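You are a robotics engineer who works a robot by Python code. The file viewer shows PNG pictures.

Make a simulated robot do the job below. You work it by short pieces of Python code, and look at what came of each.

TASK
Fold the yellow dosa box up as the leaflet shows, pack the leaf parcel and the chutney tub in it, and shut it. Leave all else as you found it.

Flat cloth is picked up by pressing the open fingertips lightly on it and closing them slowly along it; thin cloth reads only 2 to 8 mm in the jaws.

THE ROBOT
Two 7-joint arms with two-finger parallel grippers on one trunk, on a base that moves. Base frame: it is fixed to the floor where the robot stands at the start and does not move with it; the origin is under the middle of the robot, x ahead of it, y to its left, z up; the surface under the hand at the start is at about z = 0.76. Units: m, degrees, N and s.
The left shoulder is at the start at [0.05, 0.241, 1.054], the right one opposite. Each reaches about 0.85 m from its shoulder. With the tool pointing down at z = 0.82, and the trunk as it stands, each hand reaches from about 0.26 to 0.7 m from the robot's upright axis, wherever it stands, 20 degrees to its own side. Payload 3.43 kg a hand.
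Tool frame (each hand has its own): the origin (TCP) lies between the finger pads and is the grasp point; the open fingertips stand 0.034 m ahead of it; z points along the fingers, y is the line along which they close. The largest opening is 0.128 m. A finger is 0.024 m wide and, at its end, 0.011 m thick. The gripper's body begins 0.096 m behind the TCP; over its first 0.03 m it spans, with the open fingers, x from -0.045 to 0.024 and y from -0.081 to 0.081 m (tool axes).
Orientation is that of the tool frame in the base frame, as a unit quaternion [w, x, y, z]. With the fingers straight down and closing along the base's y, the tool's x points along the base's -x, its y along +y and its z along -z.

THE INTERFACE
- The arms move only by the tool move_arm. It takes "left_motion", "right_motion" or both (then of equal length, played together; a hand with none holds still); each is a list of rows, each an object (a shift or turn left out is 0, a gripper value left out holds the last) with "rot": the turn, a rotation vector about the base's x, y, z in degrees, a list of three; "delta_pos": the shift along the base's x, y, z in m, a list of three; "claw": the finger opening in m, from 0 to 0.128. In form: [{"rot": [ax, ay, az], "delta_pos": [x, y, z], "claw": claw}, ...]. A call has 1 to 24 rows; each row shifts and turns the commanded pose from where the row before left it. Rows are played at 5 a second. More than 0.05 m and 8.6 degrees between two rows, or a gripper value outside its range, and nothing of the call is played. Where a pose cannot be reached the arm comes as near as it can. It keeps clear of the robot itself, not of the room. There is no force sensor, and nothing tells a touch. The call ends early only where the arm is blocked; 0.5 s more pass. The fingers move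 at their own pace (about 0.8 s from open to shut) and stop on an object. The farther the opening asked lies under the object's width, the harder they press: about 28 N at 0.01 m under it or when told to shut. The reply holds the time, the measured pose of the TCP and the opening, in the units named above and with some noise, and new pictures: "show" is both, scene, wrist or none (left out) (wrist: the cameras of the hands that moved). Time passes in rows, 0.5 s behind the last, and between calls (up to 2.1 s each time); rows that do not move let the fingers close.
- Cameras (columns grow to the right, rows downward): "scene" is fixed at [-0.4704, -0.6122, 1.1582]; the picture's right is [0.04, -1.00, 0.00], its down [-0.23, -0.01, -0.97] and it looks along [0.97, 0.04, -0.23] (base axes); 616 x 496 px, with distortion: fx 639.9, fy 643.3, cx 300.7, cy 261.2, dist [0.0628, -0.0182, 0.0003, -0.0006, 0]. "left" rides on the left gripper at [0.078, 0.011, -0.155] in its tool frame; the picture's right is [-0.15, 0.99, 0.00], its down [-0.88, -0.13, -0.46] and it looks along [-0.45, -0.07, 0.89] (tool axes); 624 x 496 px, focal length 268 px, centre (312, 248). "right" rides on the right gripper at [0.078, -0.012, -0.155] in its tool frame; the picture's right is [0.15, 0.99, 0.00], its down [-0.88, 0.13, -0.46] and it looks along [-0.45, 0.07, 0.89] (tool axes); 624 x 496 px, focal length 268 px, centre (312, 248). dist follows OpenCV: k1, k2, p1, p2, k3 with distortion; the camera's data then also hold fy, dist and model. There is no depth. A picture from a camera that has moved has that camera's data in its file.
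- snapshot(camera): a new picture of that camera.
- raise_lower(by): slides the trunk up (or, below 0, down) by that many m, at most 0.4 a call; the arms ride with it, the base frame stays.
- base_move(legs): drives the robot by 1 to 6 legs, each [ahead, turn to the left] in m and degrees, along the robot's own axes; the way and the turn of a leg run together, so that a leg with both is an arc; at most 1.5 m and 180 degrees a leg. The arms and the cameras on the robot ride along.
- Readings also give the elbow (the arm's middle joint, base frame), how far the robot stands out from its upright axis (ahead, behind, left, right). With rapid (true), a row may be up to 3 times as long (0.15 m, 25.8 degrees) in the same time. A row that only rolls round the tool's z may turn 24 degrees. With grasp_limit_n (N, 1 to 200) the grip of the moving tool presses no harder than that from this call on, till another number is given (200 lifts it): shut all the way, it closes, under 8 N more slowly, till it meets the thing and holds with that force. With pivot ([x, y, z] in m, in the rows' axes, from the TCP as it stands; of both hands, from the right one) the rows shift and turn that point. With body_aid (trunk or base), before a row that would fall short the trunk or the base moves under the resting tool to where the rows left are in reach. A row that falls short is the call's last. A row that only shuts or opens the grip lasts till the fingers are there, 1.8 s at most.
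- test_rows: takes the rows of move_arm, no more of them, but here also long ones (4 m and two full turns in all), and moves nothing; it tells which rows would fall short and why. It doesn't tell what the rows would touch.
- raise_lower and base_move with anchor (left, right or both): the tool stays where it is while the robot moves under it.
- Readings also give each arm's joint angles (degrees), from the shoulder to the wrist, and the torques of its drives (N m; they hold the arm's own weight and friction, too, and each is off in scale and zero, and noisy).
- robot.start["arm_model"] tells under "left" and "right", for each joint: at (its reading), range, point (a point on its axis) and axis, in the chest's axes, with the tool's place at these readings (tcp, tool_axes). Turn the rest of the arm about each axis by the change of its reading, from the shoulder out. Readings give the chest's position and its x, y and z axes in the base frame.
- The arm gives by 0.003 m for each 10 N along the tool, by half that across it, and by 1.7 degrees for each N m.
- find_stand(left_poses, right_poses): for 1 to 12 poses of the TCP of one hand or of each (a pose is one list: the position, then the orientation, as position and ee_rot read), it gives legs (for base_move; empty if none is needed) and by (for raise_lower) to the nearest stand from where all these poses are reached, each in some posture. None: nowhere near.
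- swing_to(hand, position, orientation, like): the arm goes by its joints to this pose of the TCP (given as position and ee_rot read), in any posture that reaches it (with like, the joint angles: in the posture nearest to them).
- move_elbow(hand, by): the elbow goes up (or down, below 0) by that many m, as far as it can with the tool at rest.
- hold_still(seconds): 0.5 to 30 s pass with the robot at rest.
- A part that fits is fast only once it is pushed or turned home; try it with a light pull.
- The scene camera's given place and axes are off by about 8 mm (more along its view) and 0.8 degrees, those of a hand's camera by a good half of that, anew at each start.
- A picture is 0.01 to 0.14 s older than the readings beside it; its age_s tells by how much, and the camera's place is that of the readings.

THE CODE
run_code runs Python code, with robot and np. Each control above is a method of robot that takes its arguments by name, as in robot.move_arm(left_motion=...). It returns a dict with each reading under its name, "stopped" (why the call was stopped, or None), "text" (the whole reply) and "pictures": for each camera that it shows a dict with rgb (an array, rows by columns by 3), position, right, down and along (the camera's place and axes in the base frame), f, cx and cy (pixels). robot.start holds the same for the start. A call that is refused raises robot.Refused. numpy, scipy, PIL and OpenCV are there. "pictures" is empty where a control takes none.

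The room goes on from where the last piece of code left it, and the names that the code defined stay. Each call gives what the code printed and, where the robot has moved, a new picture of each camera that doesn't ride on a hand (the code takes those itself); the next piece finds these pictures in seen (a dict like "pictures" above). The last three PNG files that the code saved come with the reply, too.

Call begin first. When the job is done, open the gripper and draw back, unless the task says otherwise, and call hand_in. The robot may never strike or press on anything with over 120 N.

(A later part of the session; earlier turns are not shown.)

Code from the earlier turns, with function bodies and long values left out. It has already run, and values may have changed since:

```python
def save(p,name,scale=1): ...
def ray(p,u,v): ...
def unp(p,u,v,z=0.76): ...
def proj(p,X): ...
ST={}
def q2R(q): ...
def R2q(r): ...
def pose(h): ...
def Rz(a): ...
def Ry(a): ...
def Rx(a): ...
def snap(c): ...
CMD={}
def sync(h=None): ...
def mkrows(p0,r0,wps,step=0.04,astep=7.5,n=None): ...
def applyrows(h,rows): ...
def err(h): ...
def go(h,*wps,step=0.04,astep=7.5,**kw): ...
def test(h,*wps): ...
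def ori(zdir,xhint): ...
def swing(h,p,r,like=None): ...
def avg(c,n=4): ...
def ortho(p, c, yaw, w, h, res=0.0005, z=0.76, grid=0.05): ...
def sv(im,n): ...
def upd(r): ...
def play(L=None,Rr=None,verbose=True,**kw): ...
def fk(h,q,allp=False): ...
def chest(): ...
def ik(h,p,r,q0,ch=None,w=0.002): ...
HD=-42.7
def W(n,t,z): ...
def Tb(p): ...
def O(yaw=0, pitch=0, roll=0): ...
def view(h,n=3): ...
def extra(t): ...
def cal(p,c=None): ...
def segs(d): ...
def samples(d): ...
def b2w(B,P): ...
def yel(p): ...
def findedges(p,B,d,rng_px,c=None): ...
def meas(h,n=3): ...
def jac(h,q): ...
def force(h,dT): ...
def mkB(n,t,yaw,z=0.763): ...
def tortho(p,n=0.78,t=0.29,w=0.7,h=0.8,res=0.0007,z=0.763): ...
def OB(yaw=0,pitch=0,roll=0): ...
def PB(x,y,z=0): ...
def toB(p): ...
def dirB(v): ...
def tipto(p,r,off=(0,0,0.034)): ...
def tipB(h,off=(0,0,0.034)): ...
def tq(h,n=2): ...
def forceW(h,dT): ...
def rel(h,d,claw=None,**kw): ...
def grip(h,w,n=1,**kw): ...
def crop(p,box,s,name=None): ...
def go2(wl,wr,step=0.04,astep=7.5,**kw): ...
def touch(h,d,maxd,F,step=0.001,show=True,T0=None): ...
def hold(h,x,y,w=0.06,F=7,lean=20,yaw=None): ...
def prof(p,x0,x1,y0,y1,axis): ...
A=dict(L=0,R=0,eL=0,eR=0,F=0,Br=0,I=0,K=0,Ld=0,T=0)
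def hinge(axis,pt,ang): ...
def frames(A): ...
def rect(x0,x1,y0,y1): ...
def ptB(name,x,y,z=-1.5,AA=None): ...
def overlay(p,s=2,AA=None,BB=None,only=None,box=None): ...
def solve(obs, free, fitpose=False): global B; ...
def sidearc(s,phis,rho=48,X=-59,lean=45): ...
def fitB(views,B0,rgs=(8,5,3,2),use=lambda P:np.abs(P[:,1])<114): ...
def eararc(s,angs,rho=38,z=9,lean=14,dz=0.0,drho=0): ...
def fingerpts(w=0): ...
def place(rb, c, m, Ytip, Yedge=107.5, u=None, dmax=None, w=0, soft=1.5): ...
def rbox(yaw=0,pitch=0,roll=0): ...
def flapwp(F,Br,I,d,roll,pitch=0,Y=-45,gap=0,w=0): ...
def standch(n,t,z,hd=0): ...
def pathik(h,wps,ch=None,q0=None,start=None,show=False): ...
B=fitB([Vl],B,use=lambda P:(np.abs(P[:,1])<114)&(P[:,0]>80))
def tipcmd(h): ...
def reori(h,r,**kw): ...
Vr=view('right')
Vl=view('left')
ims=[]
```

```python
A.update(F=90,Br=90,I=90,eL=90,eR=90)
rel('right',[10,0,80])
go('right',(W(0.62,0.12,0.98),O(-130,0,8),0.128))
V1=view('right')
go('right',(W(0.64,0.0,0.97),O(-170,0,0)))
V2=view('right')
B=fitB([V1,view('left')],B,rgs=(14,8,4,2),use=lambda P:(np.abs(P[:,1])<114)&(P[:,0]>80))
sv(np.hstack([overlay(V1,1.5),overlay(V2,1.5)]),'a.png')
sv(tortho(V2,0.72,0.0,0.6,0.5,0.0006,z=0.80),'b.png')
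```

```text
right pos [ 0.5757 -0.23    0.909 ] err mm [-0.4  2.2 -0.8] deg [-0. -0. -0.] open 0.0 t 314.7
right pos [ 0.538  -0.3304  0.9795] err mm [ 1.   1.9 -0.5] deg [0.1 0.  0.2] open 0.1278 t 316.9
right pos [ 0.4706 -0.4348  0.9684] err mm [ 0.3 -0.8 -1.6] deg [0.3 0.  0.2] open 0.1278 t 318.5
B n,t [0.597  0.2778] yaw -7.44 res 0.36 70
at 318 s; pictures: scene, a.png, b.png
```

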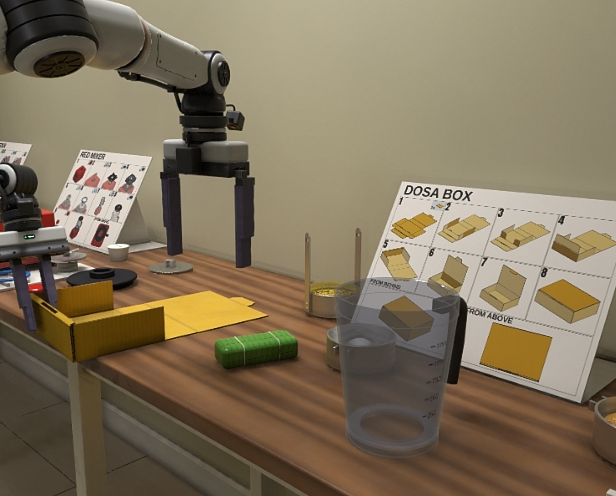

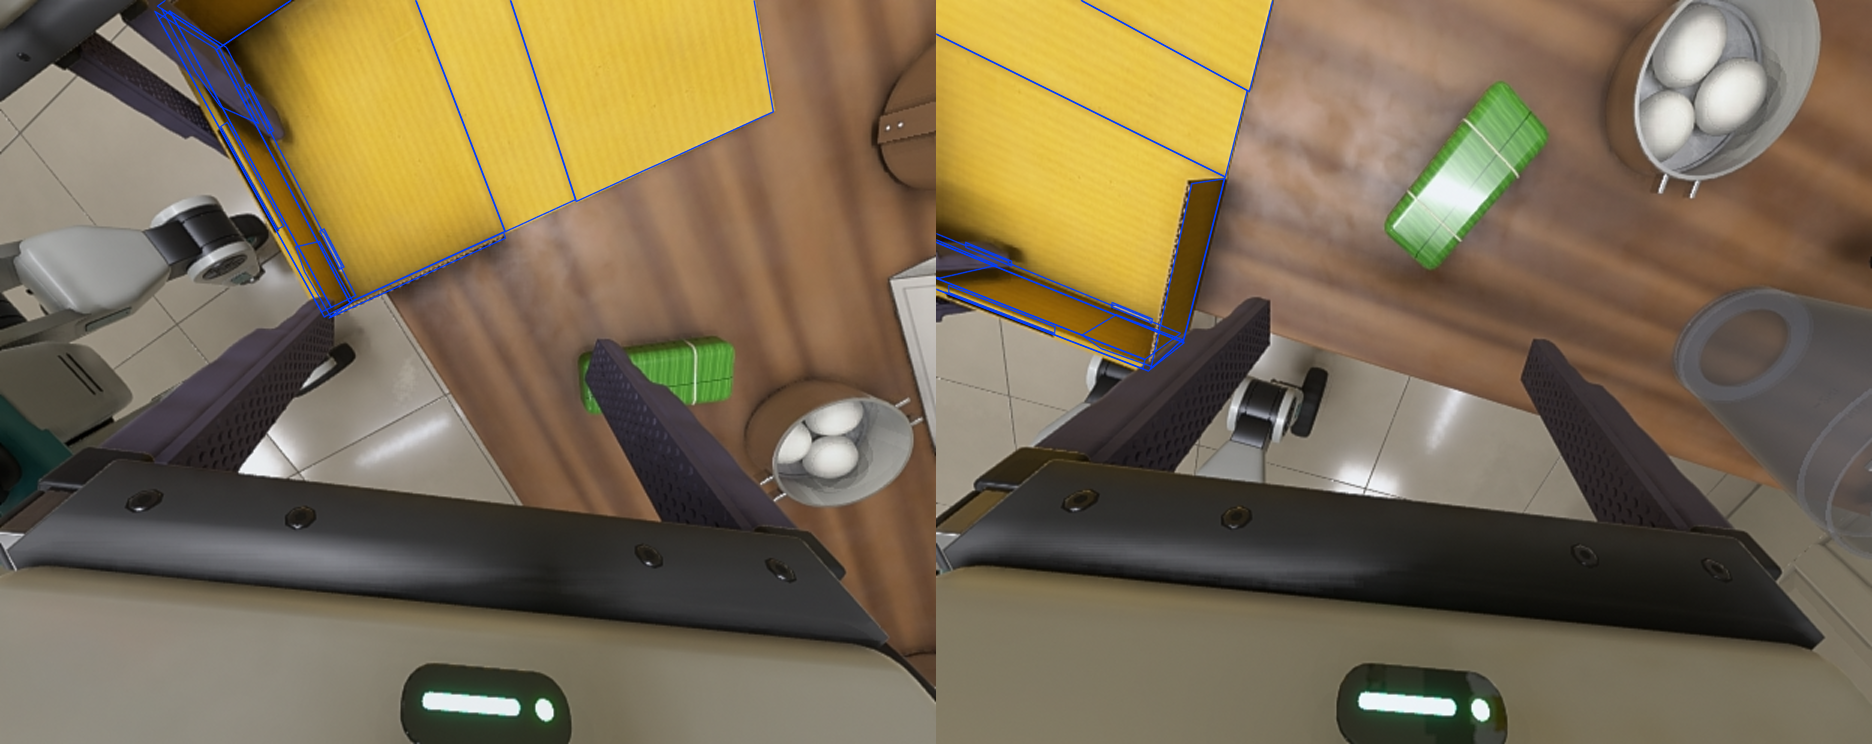

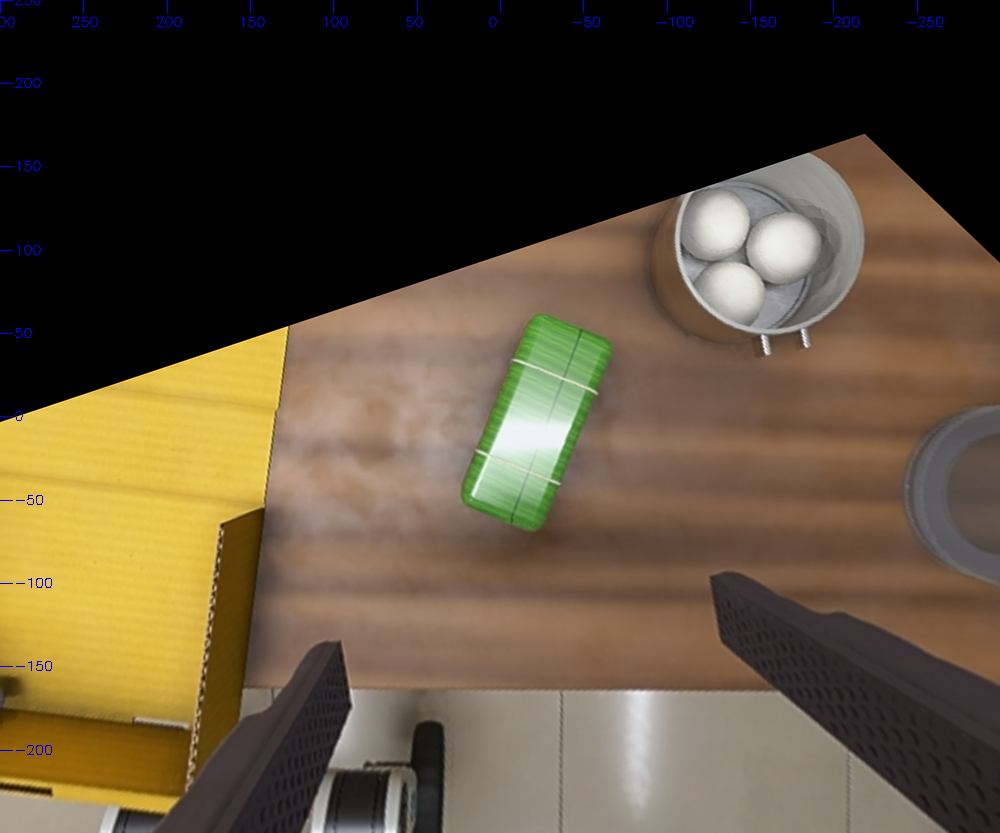

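```python
grip('left',0.04,grasp_limit_n=200)
rel('left',[0,10,80],step=0.02)
go('left',(W(0.50,0.42,0.98),O(100,0,-10)))
go('right',(W(0.52,0.02,1.0),O(-170,0,0)))
upd(robot.base_move(legs=[[0.135,0]]));upd(robot.raise_lower(by=-0.07));sync();print(Tb(ST['chest position']),ST['robot x, y, heading'],Tb(CMD['left'][0]),Tb(CMD['right'][0]))
r=OB(90,0,-8)
go('left',(tipto(PB(-78,45,110),r),r,0.04))
Vl=view('left');B=fitB([Vl],B,rgs=(8,4,2),use=lambda P:(np.abs(P[:,1])<114)&(P[:,0]>80))
sv(overlay(Vl,2),'a.png')
```

```text
left pos [ 0.6139 -0.105   0.8063] err mm [-1.7  1.   0.4] deg [-0.3 -0.1 -0.1] open 0.0399 t 319.2
left pos [ 0.6226 -0.1009  0.8873] err mm [-0.7 -1.3  1.4] deg [-0.2 -0.2 -0.1] open 0.0399 t 320.7
left pos [ 0.6515 -0.0284  0.9799] err mm [-0.8  2.  -0.1] deg [-0.4 -0.2  0.1] open 0.0399 t 321.9
right pos [ 0.3931 -0.3377  0.997 ] err mm [-2.6  0.2 -3. ] deg [-0.1 -0.1  0.2] open 0.1278 t 323.2
[0.2027 0.2841 1.067 ] [0.3422, 0.0715, -42.6] [0.6341 0.4206 0.9121] [0.655  0.0186 0.9276]
left pos [ 0.6123 -0.1064  0.9056] err mm [-3.   2.6 -1.1] deg [-0.2 -0.2 -0.1] open 0.0399 t 327.7
B n,t [0.5944 0.277 ] yaw -7.12 res 0.08 63
at 328 s; pictures: scene, a.png
```

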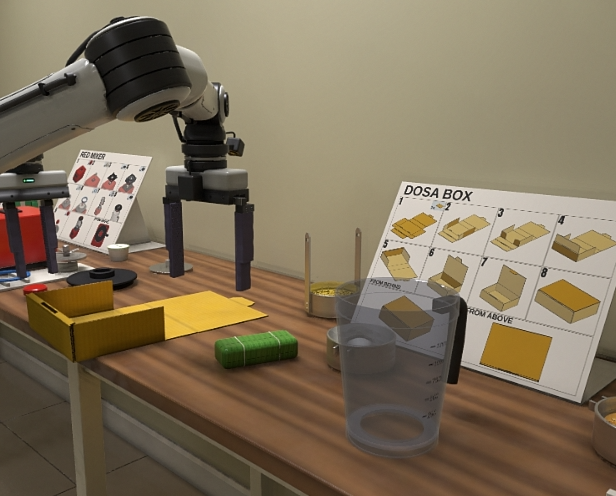

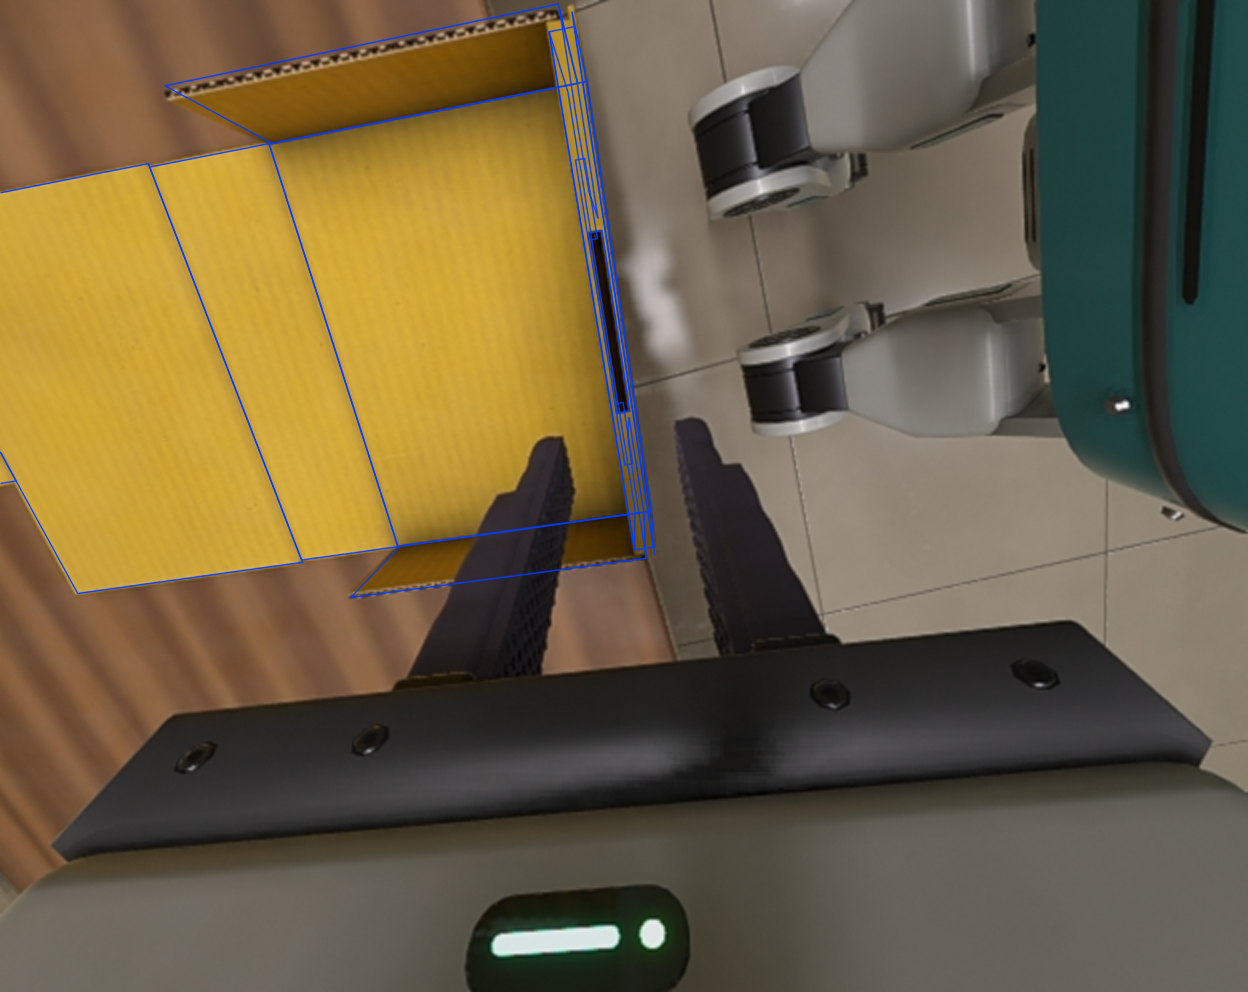

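```python
A.update(L=89,R=89)
r=OB(90,0,-8)
go('left',(tipto(PB(-77.7,-5,75),r),r,0.04))
print(tipB('left'))
e=tipB('left')-[-77.7,-5,75];rel('left',[-e[0]*0.7,0,-63],step=0.015);print(tipB('left'))
grip('left',0.0,grasp_limit_n=24);print(tipB('left'))
Vl=view('left');B=fitB([Vl],B,rgs=(8,4,2),use=lambda P:(np.abs(P[:,1])<114)&(P[:,0]>80))
def carry(h,Bn,**kw):
    global B
    p,r=CMD[h];dR=Rz(Bn[2]-B[2]);o=np.array([B[0],B[1],B[3]]);on=np.array([Bn[0],Bn[1],Bn[3]])
    go(h,(on+dR.apply(p-o),dR*r),**kw);B=np.array(Bn,float)
Bn=B.copy();Bn[3]+=0.042;carry('left',Bn,step=0.008)
carry('left',mkB(0.63,0.30,0,0.805),step=0.01,astep=2)
Vl=view('left');Vr=view('right')
sv(np.hstack([overlay(Vl,1.5),overlay(Vr,1.5)]),'a.png')
```

```text
left pos [ 0.5737 -0.1396  0.8703] err mm [-0.7  0.8 -1.4] deg [ 0.  -0.1 -0.1] open 0.0399 t 329.0
[-78.7175  -4.9595  73.6266]
left pos [ 0.5736 -0.1388  0.8071] err mm [-1.2  2.1 -1.6] deg [ 0.  -0.1 -0.1] open 0.0399 t 330.4
[-79.3933  -4.5198  10.4266]
left pos [ 0.5735 -0.1388  0.8072] err mm [-1.3  2.1 -1.5] deg [-0.1 -0.1  0. ] open 0.0108 t 331.8
[-79.3897  -4.6176  10.5296]
B n,t [0.5945 0.2776] yaw -7.1 res 0.05 20
left pos [ 0.5733 -0.1391  0.8503] err mm [-1.5  1.8 -0.4] deg [0.1 0.1 0. ] open 0.0105 t 333.3
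left pos [ 0.6093 -0.1546  0.8486] err mm [ 0.   0.6 -2.1] deg [-0.1 -0.1  0. ] open 0.0105 t 334.6
at 335 s; pictures: scene, a.png
```

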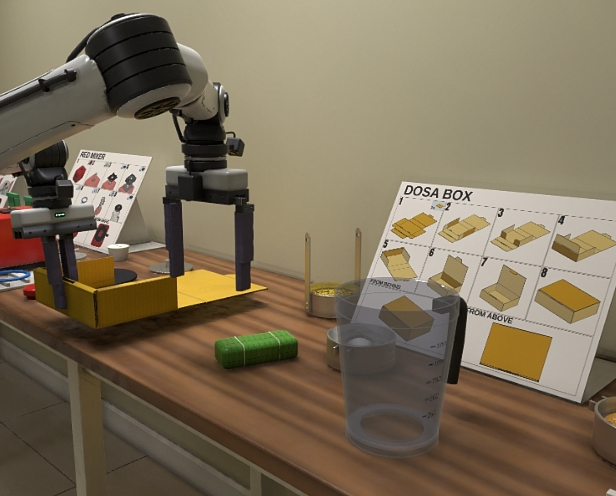

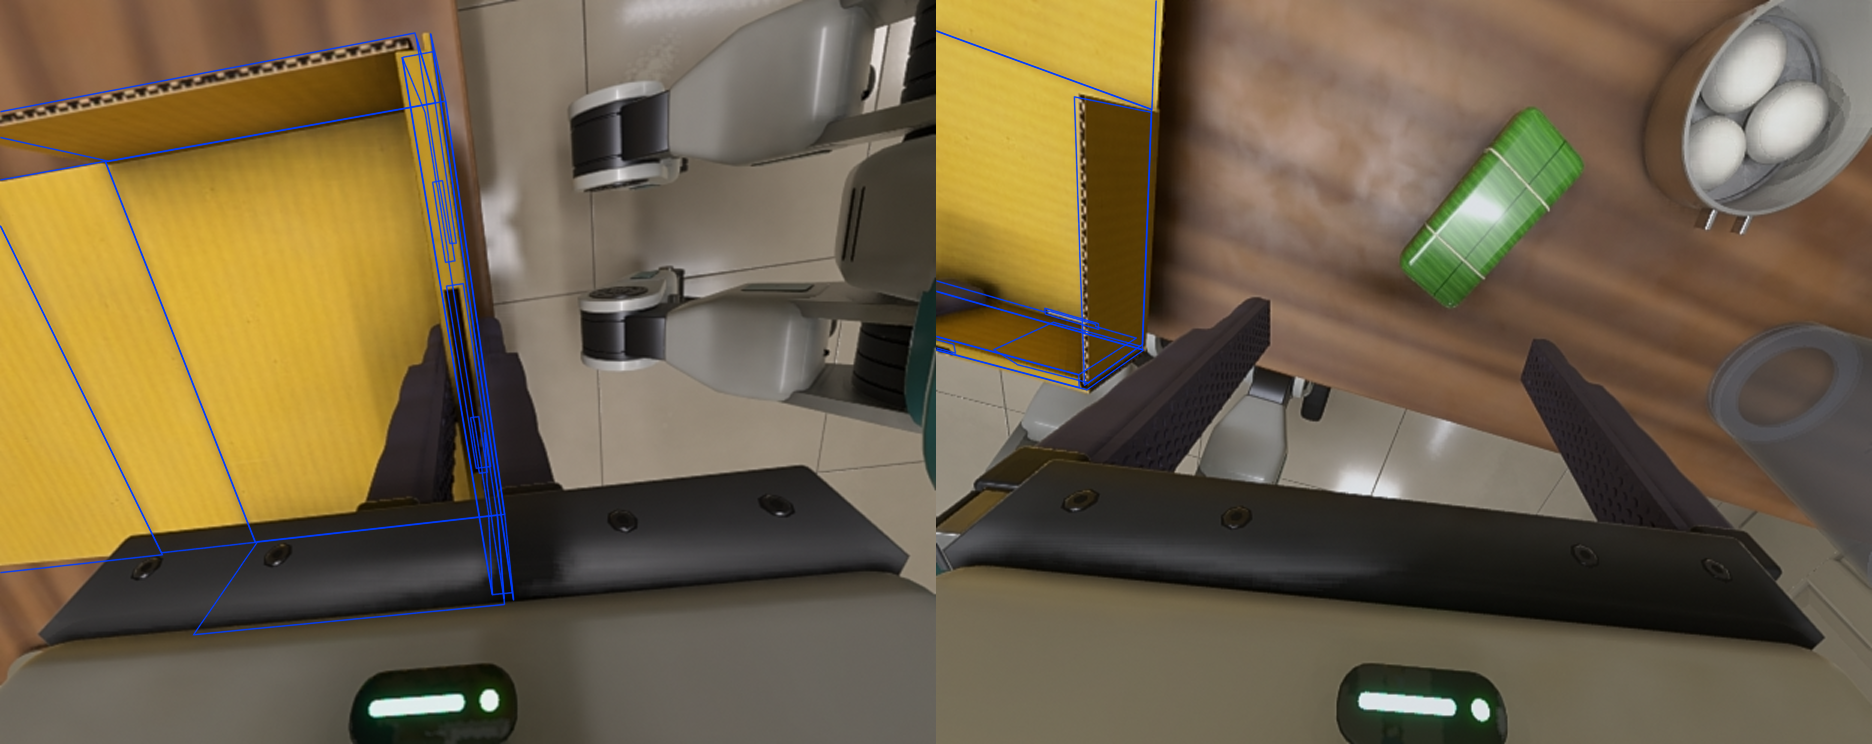

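```python
def backwp(K,rho=46,roll=58,Y=-92,gap=0,pitch=0):
    T=frames(dict(A,K=K))['K'];c=(T@[79+rho,0,-3-gap,1])[:3];m=-T[:3,2]
    rb=rbox(180,pitch,roll);t=place(rb,c,m,Y,Yedge=111.2);r=Rz(B[2])*rb
    return (tipto(PB(*t),r),r)
k0=backwp(0,gap=7);k00=(k0[0]+dirB([0,-0.04,0.008]),k0[1]);kup=(k0[0]+dirB([0,-0.05,0.09]),k0[1],0)
KW=[backwp(k) for k in(0,10,20,30,42,54,66,78,86,91)]
for w in [kup,k00,k0]+KW: print(toB(w[0]+w[1].apply([0,0,.034])).round(0),end=' ')
print(test('right',kup,k00,k0,*KW))
go('right',(kup[0]+[0,0,0.02],OB(180,0,30),0),kup);go('right',k00,k0,step=0.015)
print(tipB('right'),ST['right_joint angles'])
sv(overlay(view('right'),1.5),'a.png')
```

```text
[ 125. -142.   55.] [ 125. -132.  -27.] [125. -92. -35.] [125. -92. -28.] [135. -92. -20.] [135. -92. -12.] [132. -92.  -5.] [127. -92.   4.] [120. -92.  11.] [112. -92.  17.] [103. -92.  23.] [ 96. -92.  30.] [ 92. -92.  37.] every row is in reach
right pos [ 0.6404 -0.4155  0.8782] err mm [-2.1  1.6  0.4] deg [-0.1 -0.1  0.1] open 0.0 t 337.4
right pos [ 0.6742 -0.3782  0.7865] err mm [-2.2  2.1 -1.3] deg [-0.3 -0.1  0.2] open 0.0 t 339.7
[121.9295 -91.9429 -36.5923] [77.8, 40.1, -100.1, 68.0, -27.9, 55.2, -3.7]
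at 340 s; pictures: scene, a.png
```

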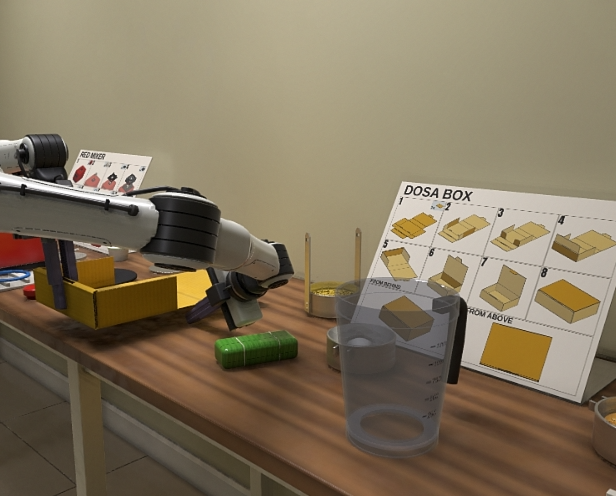

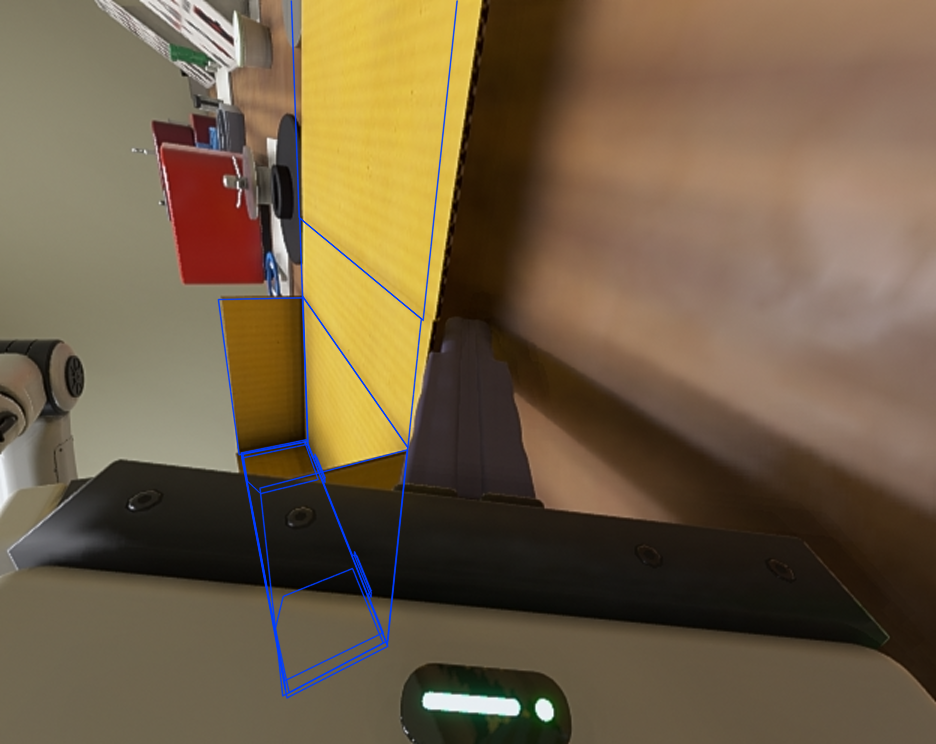

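```python
go('right',*KW[:7],step=0.008)
A['K']=66;i1=overlay(view('right'),1);i2=overlay(view('left'),1)
go('right',*KW[7:],step=0.006)
A['K']=90;i3=overlay(view('right'),1);i4=overlay(view('left'),1)
sv(np.vstack([np.hstack([i1,i2]),np.hstack([i3,i4])]),'a.png');print(tipB('right'),err('left'))
```

```text
right pos [ 0.6652 -0.3746  0.8392] err mm [-1.8 -2.9 -1. ] deg [-0.  -0.2 -0.5] open 0.0 t 342.6
right pos [ 0.6519 -0.3585  0.8593] err mm [-0.2 -0.5 -0.6] deg [-0.  -0.2 -0.2] open 0.0 t 344.3
[ 92.3644 -92.4931  36.3602] (array([-1.2848,  2.1846, -0.7691]), array([-0.6599, -0.0459, -0.6996]))
at 344 s; pictures: scene, a.png
```

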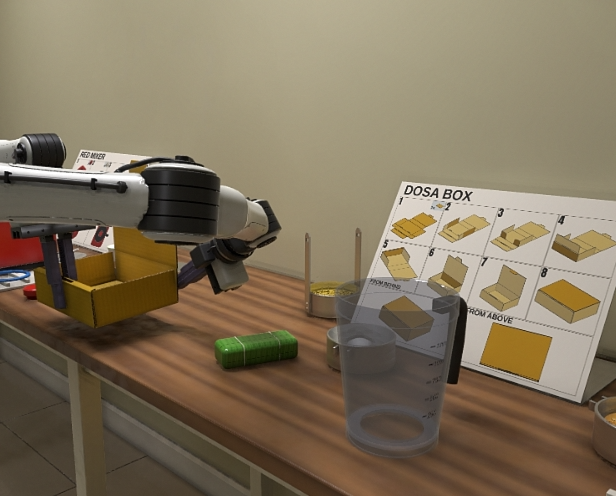

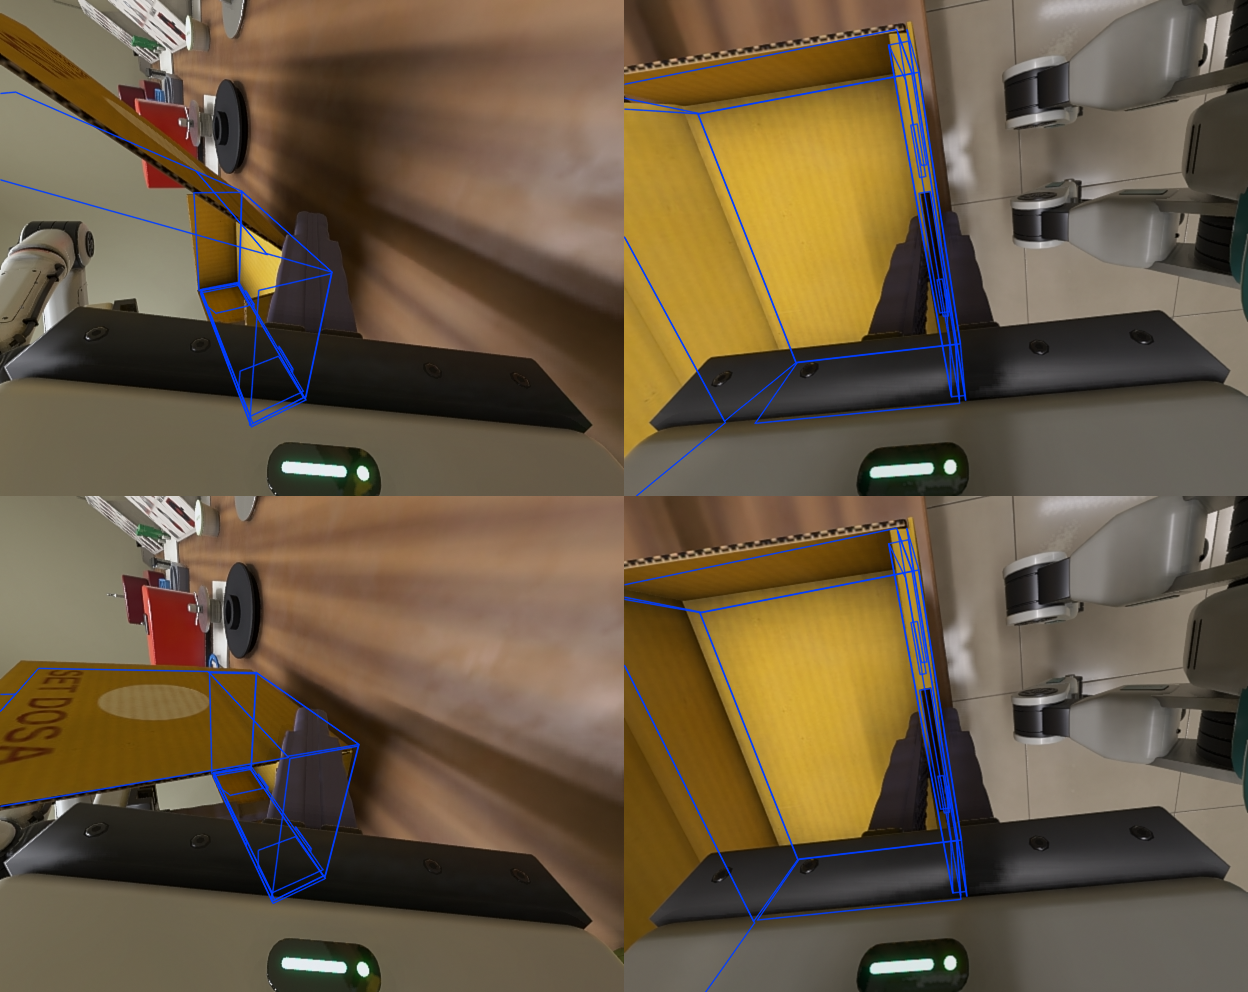

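```python
rel('right',[-2,0,5],step=0.003);rel('right',[-2.5,0,0],step=0.003)
upd(robot.hold_still(seconds=1.5))
i1=overlay(view('right'),1.5,only=['K','R'])
print(err('left'),err('right'))
go('right',*[backwp(k,rho=52) for k in(84,72,60,48,36,26)],step=0.01)
A['K']=45;Vr=view('right')
sv(np.hstack([i1,overlay(Vr,1.5)]),'a.png')
```

```text
right pos [ 0.6496 -0.3565  0.8641] err mm [-1.   0.1 -0.8] deg [-0.2 -0.3 -0.4] open 0.0 t 345.0
right pos [ 0.6491 -0.3545  0.8662] err mm [0.3 0.4 1.3] deg [-0.2 -0.5 -0.4] open 0.0 t 345.5
(array([-1.6848,  2.5846, -1.8691]), array([ 0.1665,  0.3072, -1.0136])) (array([0.3003, 0.403 , 1.2089]), array([-0.1565, -0.4959, -0.4082]))
right pos [ 0.6854 -0.388   0.8182] err mm [-1.1  1.7  0.2] deg [ 0.1 -0.2  0.1] open 0.0 t 349.6
at 350 s; pictures: scene, a.png
```

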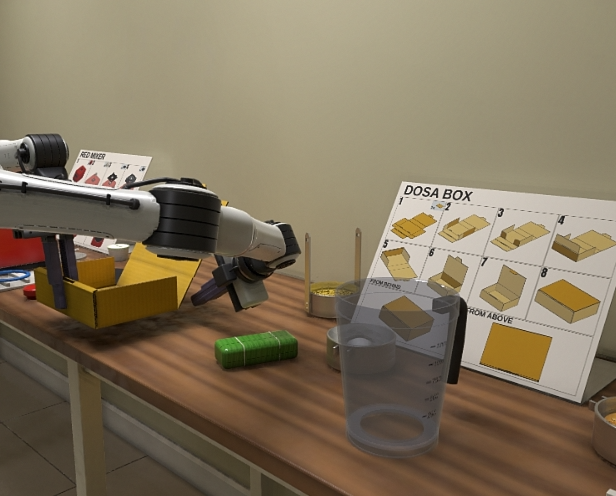

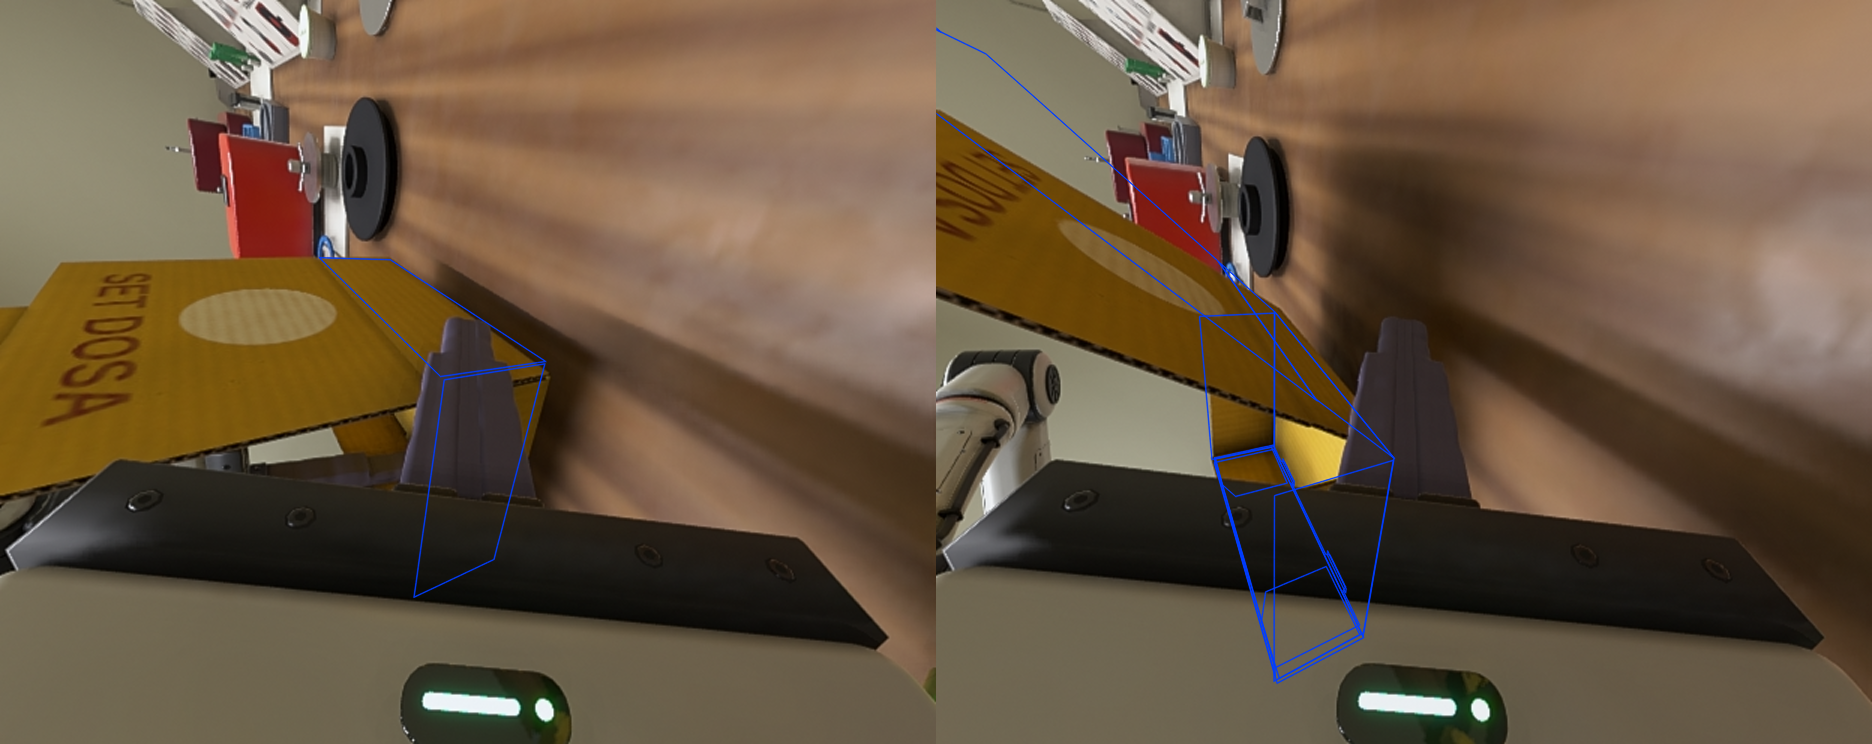

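```python
rel('right',[0,-50,50],step=0.02)
Bn=B.copy();Bn[3]=0.7645;carry('left',Bn,step=0.008);B[3]=0.763
grip('left',0.03,grasp_limit_n=200)
rel('left',[0,8,90],step=0.02)
go('left',(tipto(PB(-30,130,200),OB(110,0,-15)),OB(110,0,-15),0.1))
go('right',(tipto(PB(60,-215,130),OB(180,0,60)),OB(180,0,60),0.06))
A['K']=58
Vl=view('left');Vr=view('right')
sv(np.hstack([overlay(Vl,1.5),overlay(Vr,1.5)]),'a.png')
```

```text
right pos [ 0.6502 -0.4246  0.8669] err mm [-2.4  1.9 -1.1] deg [ 0.1 -0.1  0. ] open 0.0 t 350.9
left pos [ 0.6096 -0.1539  0.8075] err mm [ 0.3  1.3 -2.7] deg [ 0.  -0.1 -0.1] open 0.0106 t 352.6
left pos [ 0.6096 -0.154   0.8077] err mm [ 0.3  1.2 -2.5] deg [-0.   0.  -0.1] open 0.0295 t 353.3
left pos [ 0.6126 -0.1468  0.8976] err mm [-2.1  2.5 -2.6] deg [-0.   0.  -0.1] open 0.0294 t 354.7
left pos [ 0.7347 -0.0809  0.9918] err mm [-3.8  3.5 -4. ] deg [ 0.1  0.2 -0.1] open 0.0998 t 356.3
right pos [ 0.5425 -0.4278  0.9097] err mm [-2.3 -0.7 -0.3] deg [ 0.  -0.1 -0. ] open 0.0597 t 357.4
at 357 s; pictures: scene, a.png
```

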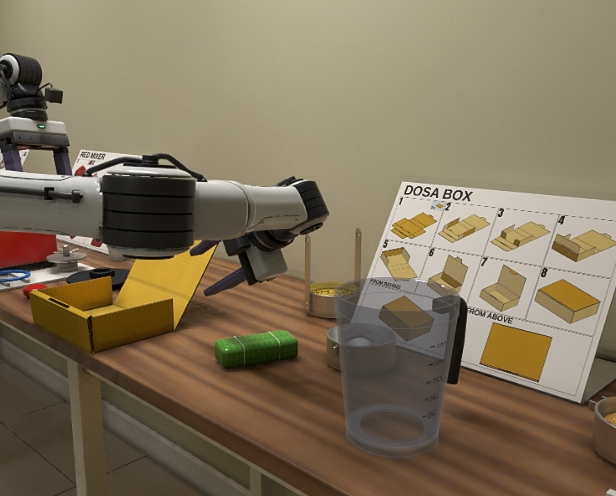

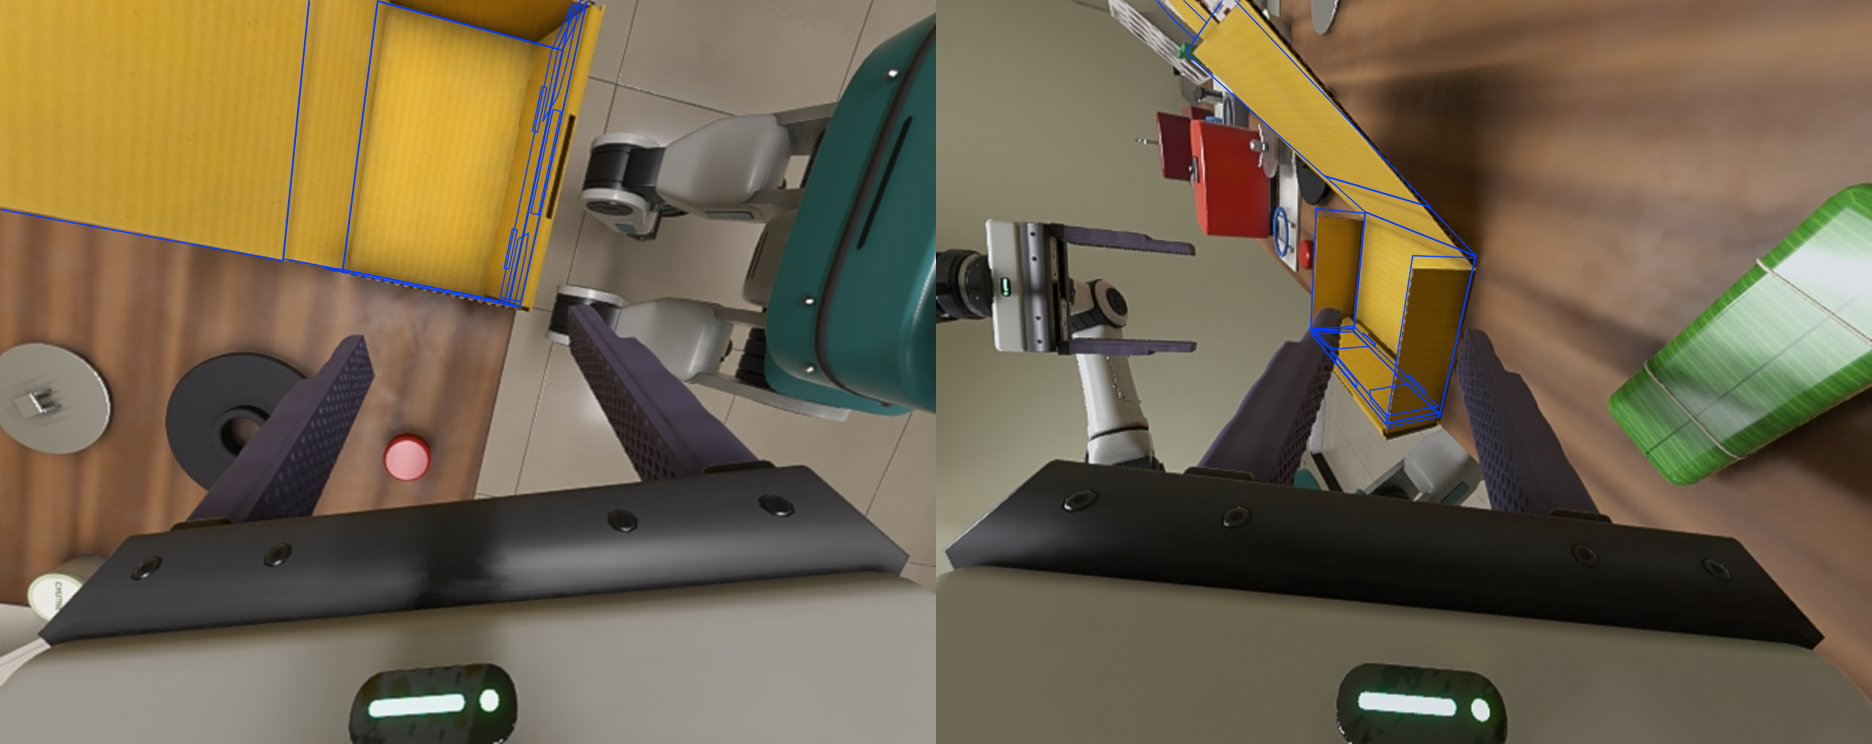

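```python
go('left',(tipto(PB(-60,60,150),OB(90,0,-15)),OB(90,0,-15),0.128))
Vl=view('left');S=avg('scene')
crop(S,(10,230,250,370),5,'a.png');save(Vl,'b.png',2);crop(Vr,(230,110,400,310),6,'c.png');
```

```text
left pos [ 0.6662 -0.1134  0.9413] err mm [-2.8  2.1 -4.5] deg [-0.1  0.   0. ] open 0.1278 t 358.4
at 358 s; pictures: scene, a.png, b.png, c.png
```

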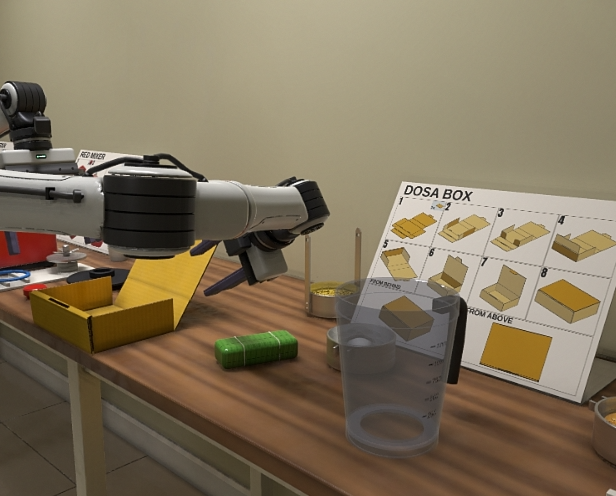

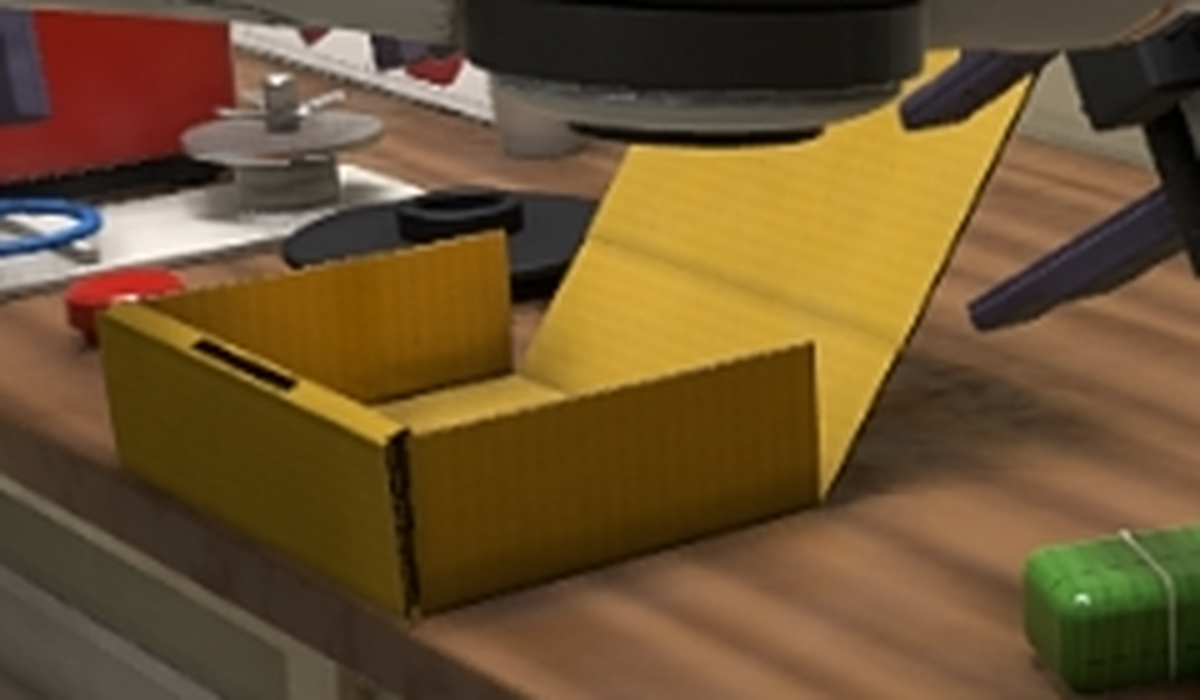

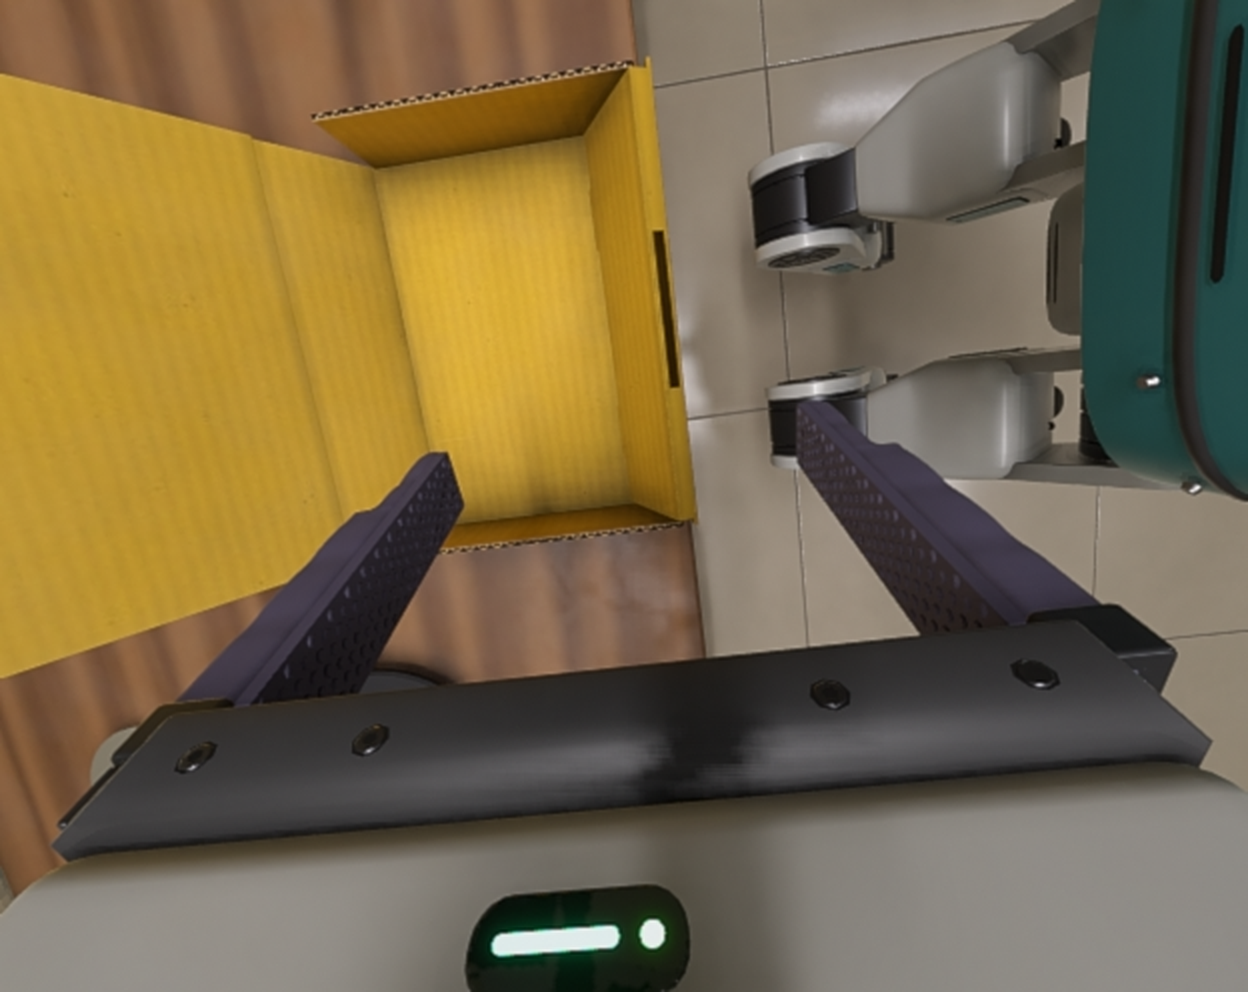

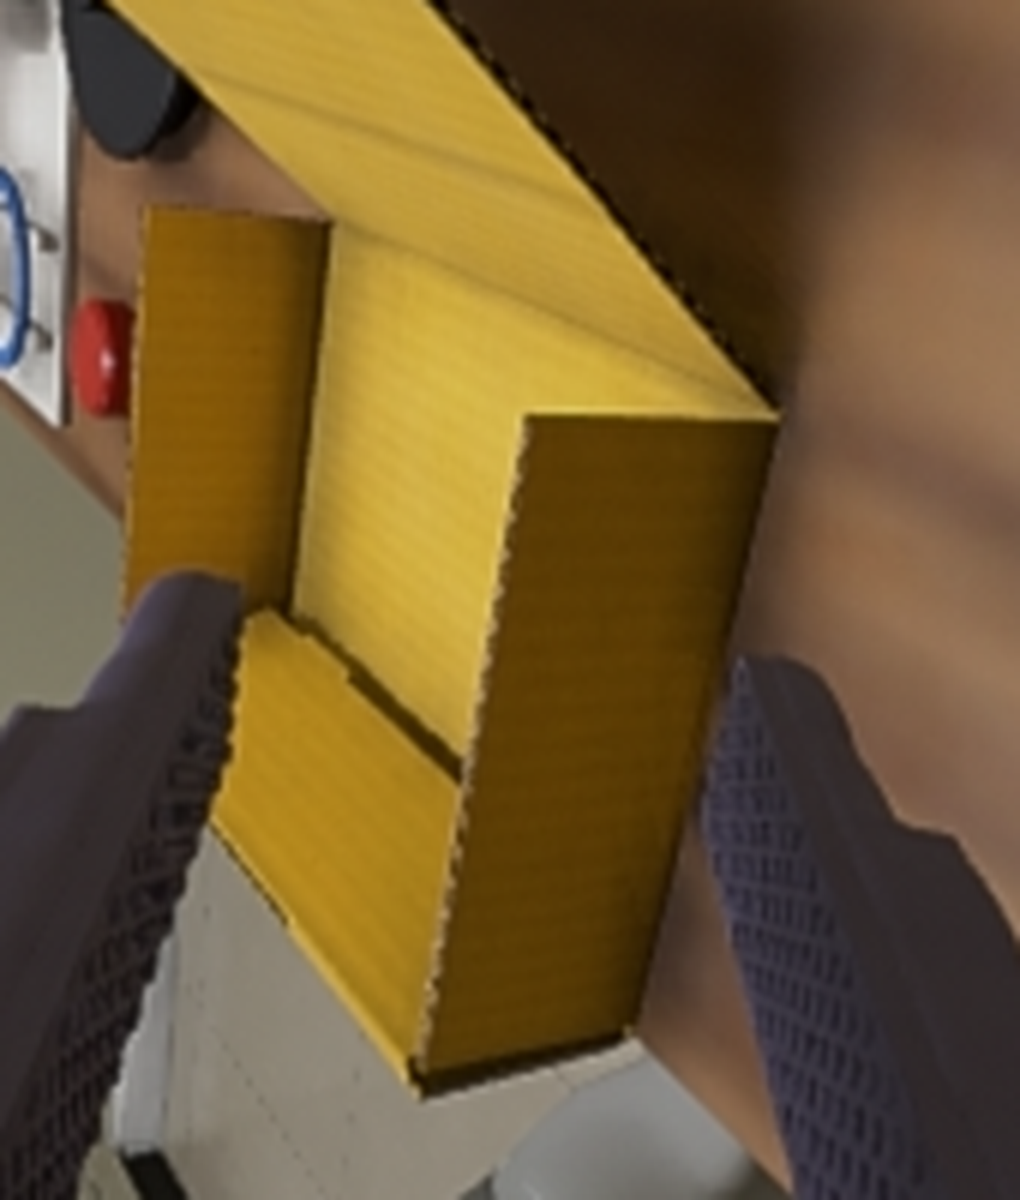

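```python
def px(u,v,s,o=(0,0)): return (o[0]+(u+.5)/s-.5,o[1]+(v+.5)/s-.5)
A.update(F=86,Br=85,I=68)
obs=[(Vl,'R',77.5,-173.7,*px(313,118,2)),(Vl,'R',-78,-173.7,*px(632,63,2)),(Vl,'L',-78,173.7,*px(686,523,2)),(Vl,'L',(-78,173.7),(77,173.7),*px(450,550,2)),
 (Vl,'Br',-147.6,-38,*px(659,231,2)),(Vl,'Br',-147.6,38,*px(674.5,386.5,2)),(Vl,'Ld',(143,-112.8),(300,-112.8),*px(2,74,2)),(Vl,'Ld',(143,112.8),(300,112.8),*px(2,677,2)),(Vl,'Ld',143.4,-112.8,*px(250,135,2)),
 (Vl,'I',(-211.5,-100),(-211.5,100),*px(611,350,2)),
 (Vr,'R',77.5,-173.7,*px(526,418,6,(230,110))),(Vr,'R',77.5,-111,*px(774,418,6,(230,110))),(Vr,'L',77.5,173.7,*px(148,207,6,(230,110))),(Vr,'R',-78,-173.7,*px(420,1072,6,(230,110))),
 (Vr,'Ld',(143,-112.8),(300,-112.8),*px(438,2,6,(230,110))),(Vr,'I',-211.5,107.5,*px(268,610,6,(230,110)))]
solve(obs,['F','I','K','Ld','L','R'],True)
print(Tb([B[0],B[1],0]),B[2]-HD)
sv(np.hstack([overlay(Vl,1.5),overlay(Vr,1.5)]),'a.png')
```

```text
{'F': np.float64(87.1), 'I': np.float64(69.7), 'K': np.float64(53.4), 'Ld': np.float64(1.5), 'L': np.float64(89.4), 'R': np.float64(90.0)} [-6.6  6.6 -0.6] res [-0.  -0.8  0.4 -0.7 -0.6 -0.3  0.1 -0.4 -0.6  0.5 -0.5  0.4 -0.4 -0.1  0.5  0.6 -1.6 -0.3 -1.2  0.5 -1.2 -0.6 -1.3 -1.3  0.5  0.8 -1.4]
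[0.6207 0.3004 0.    ] -0.6127135379585269
at 358 s; pictures: a.png
```

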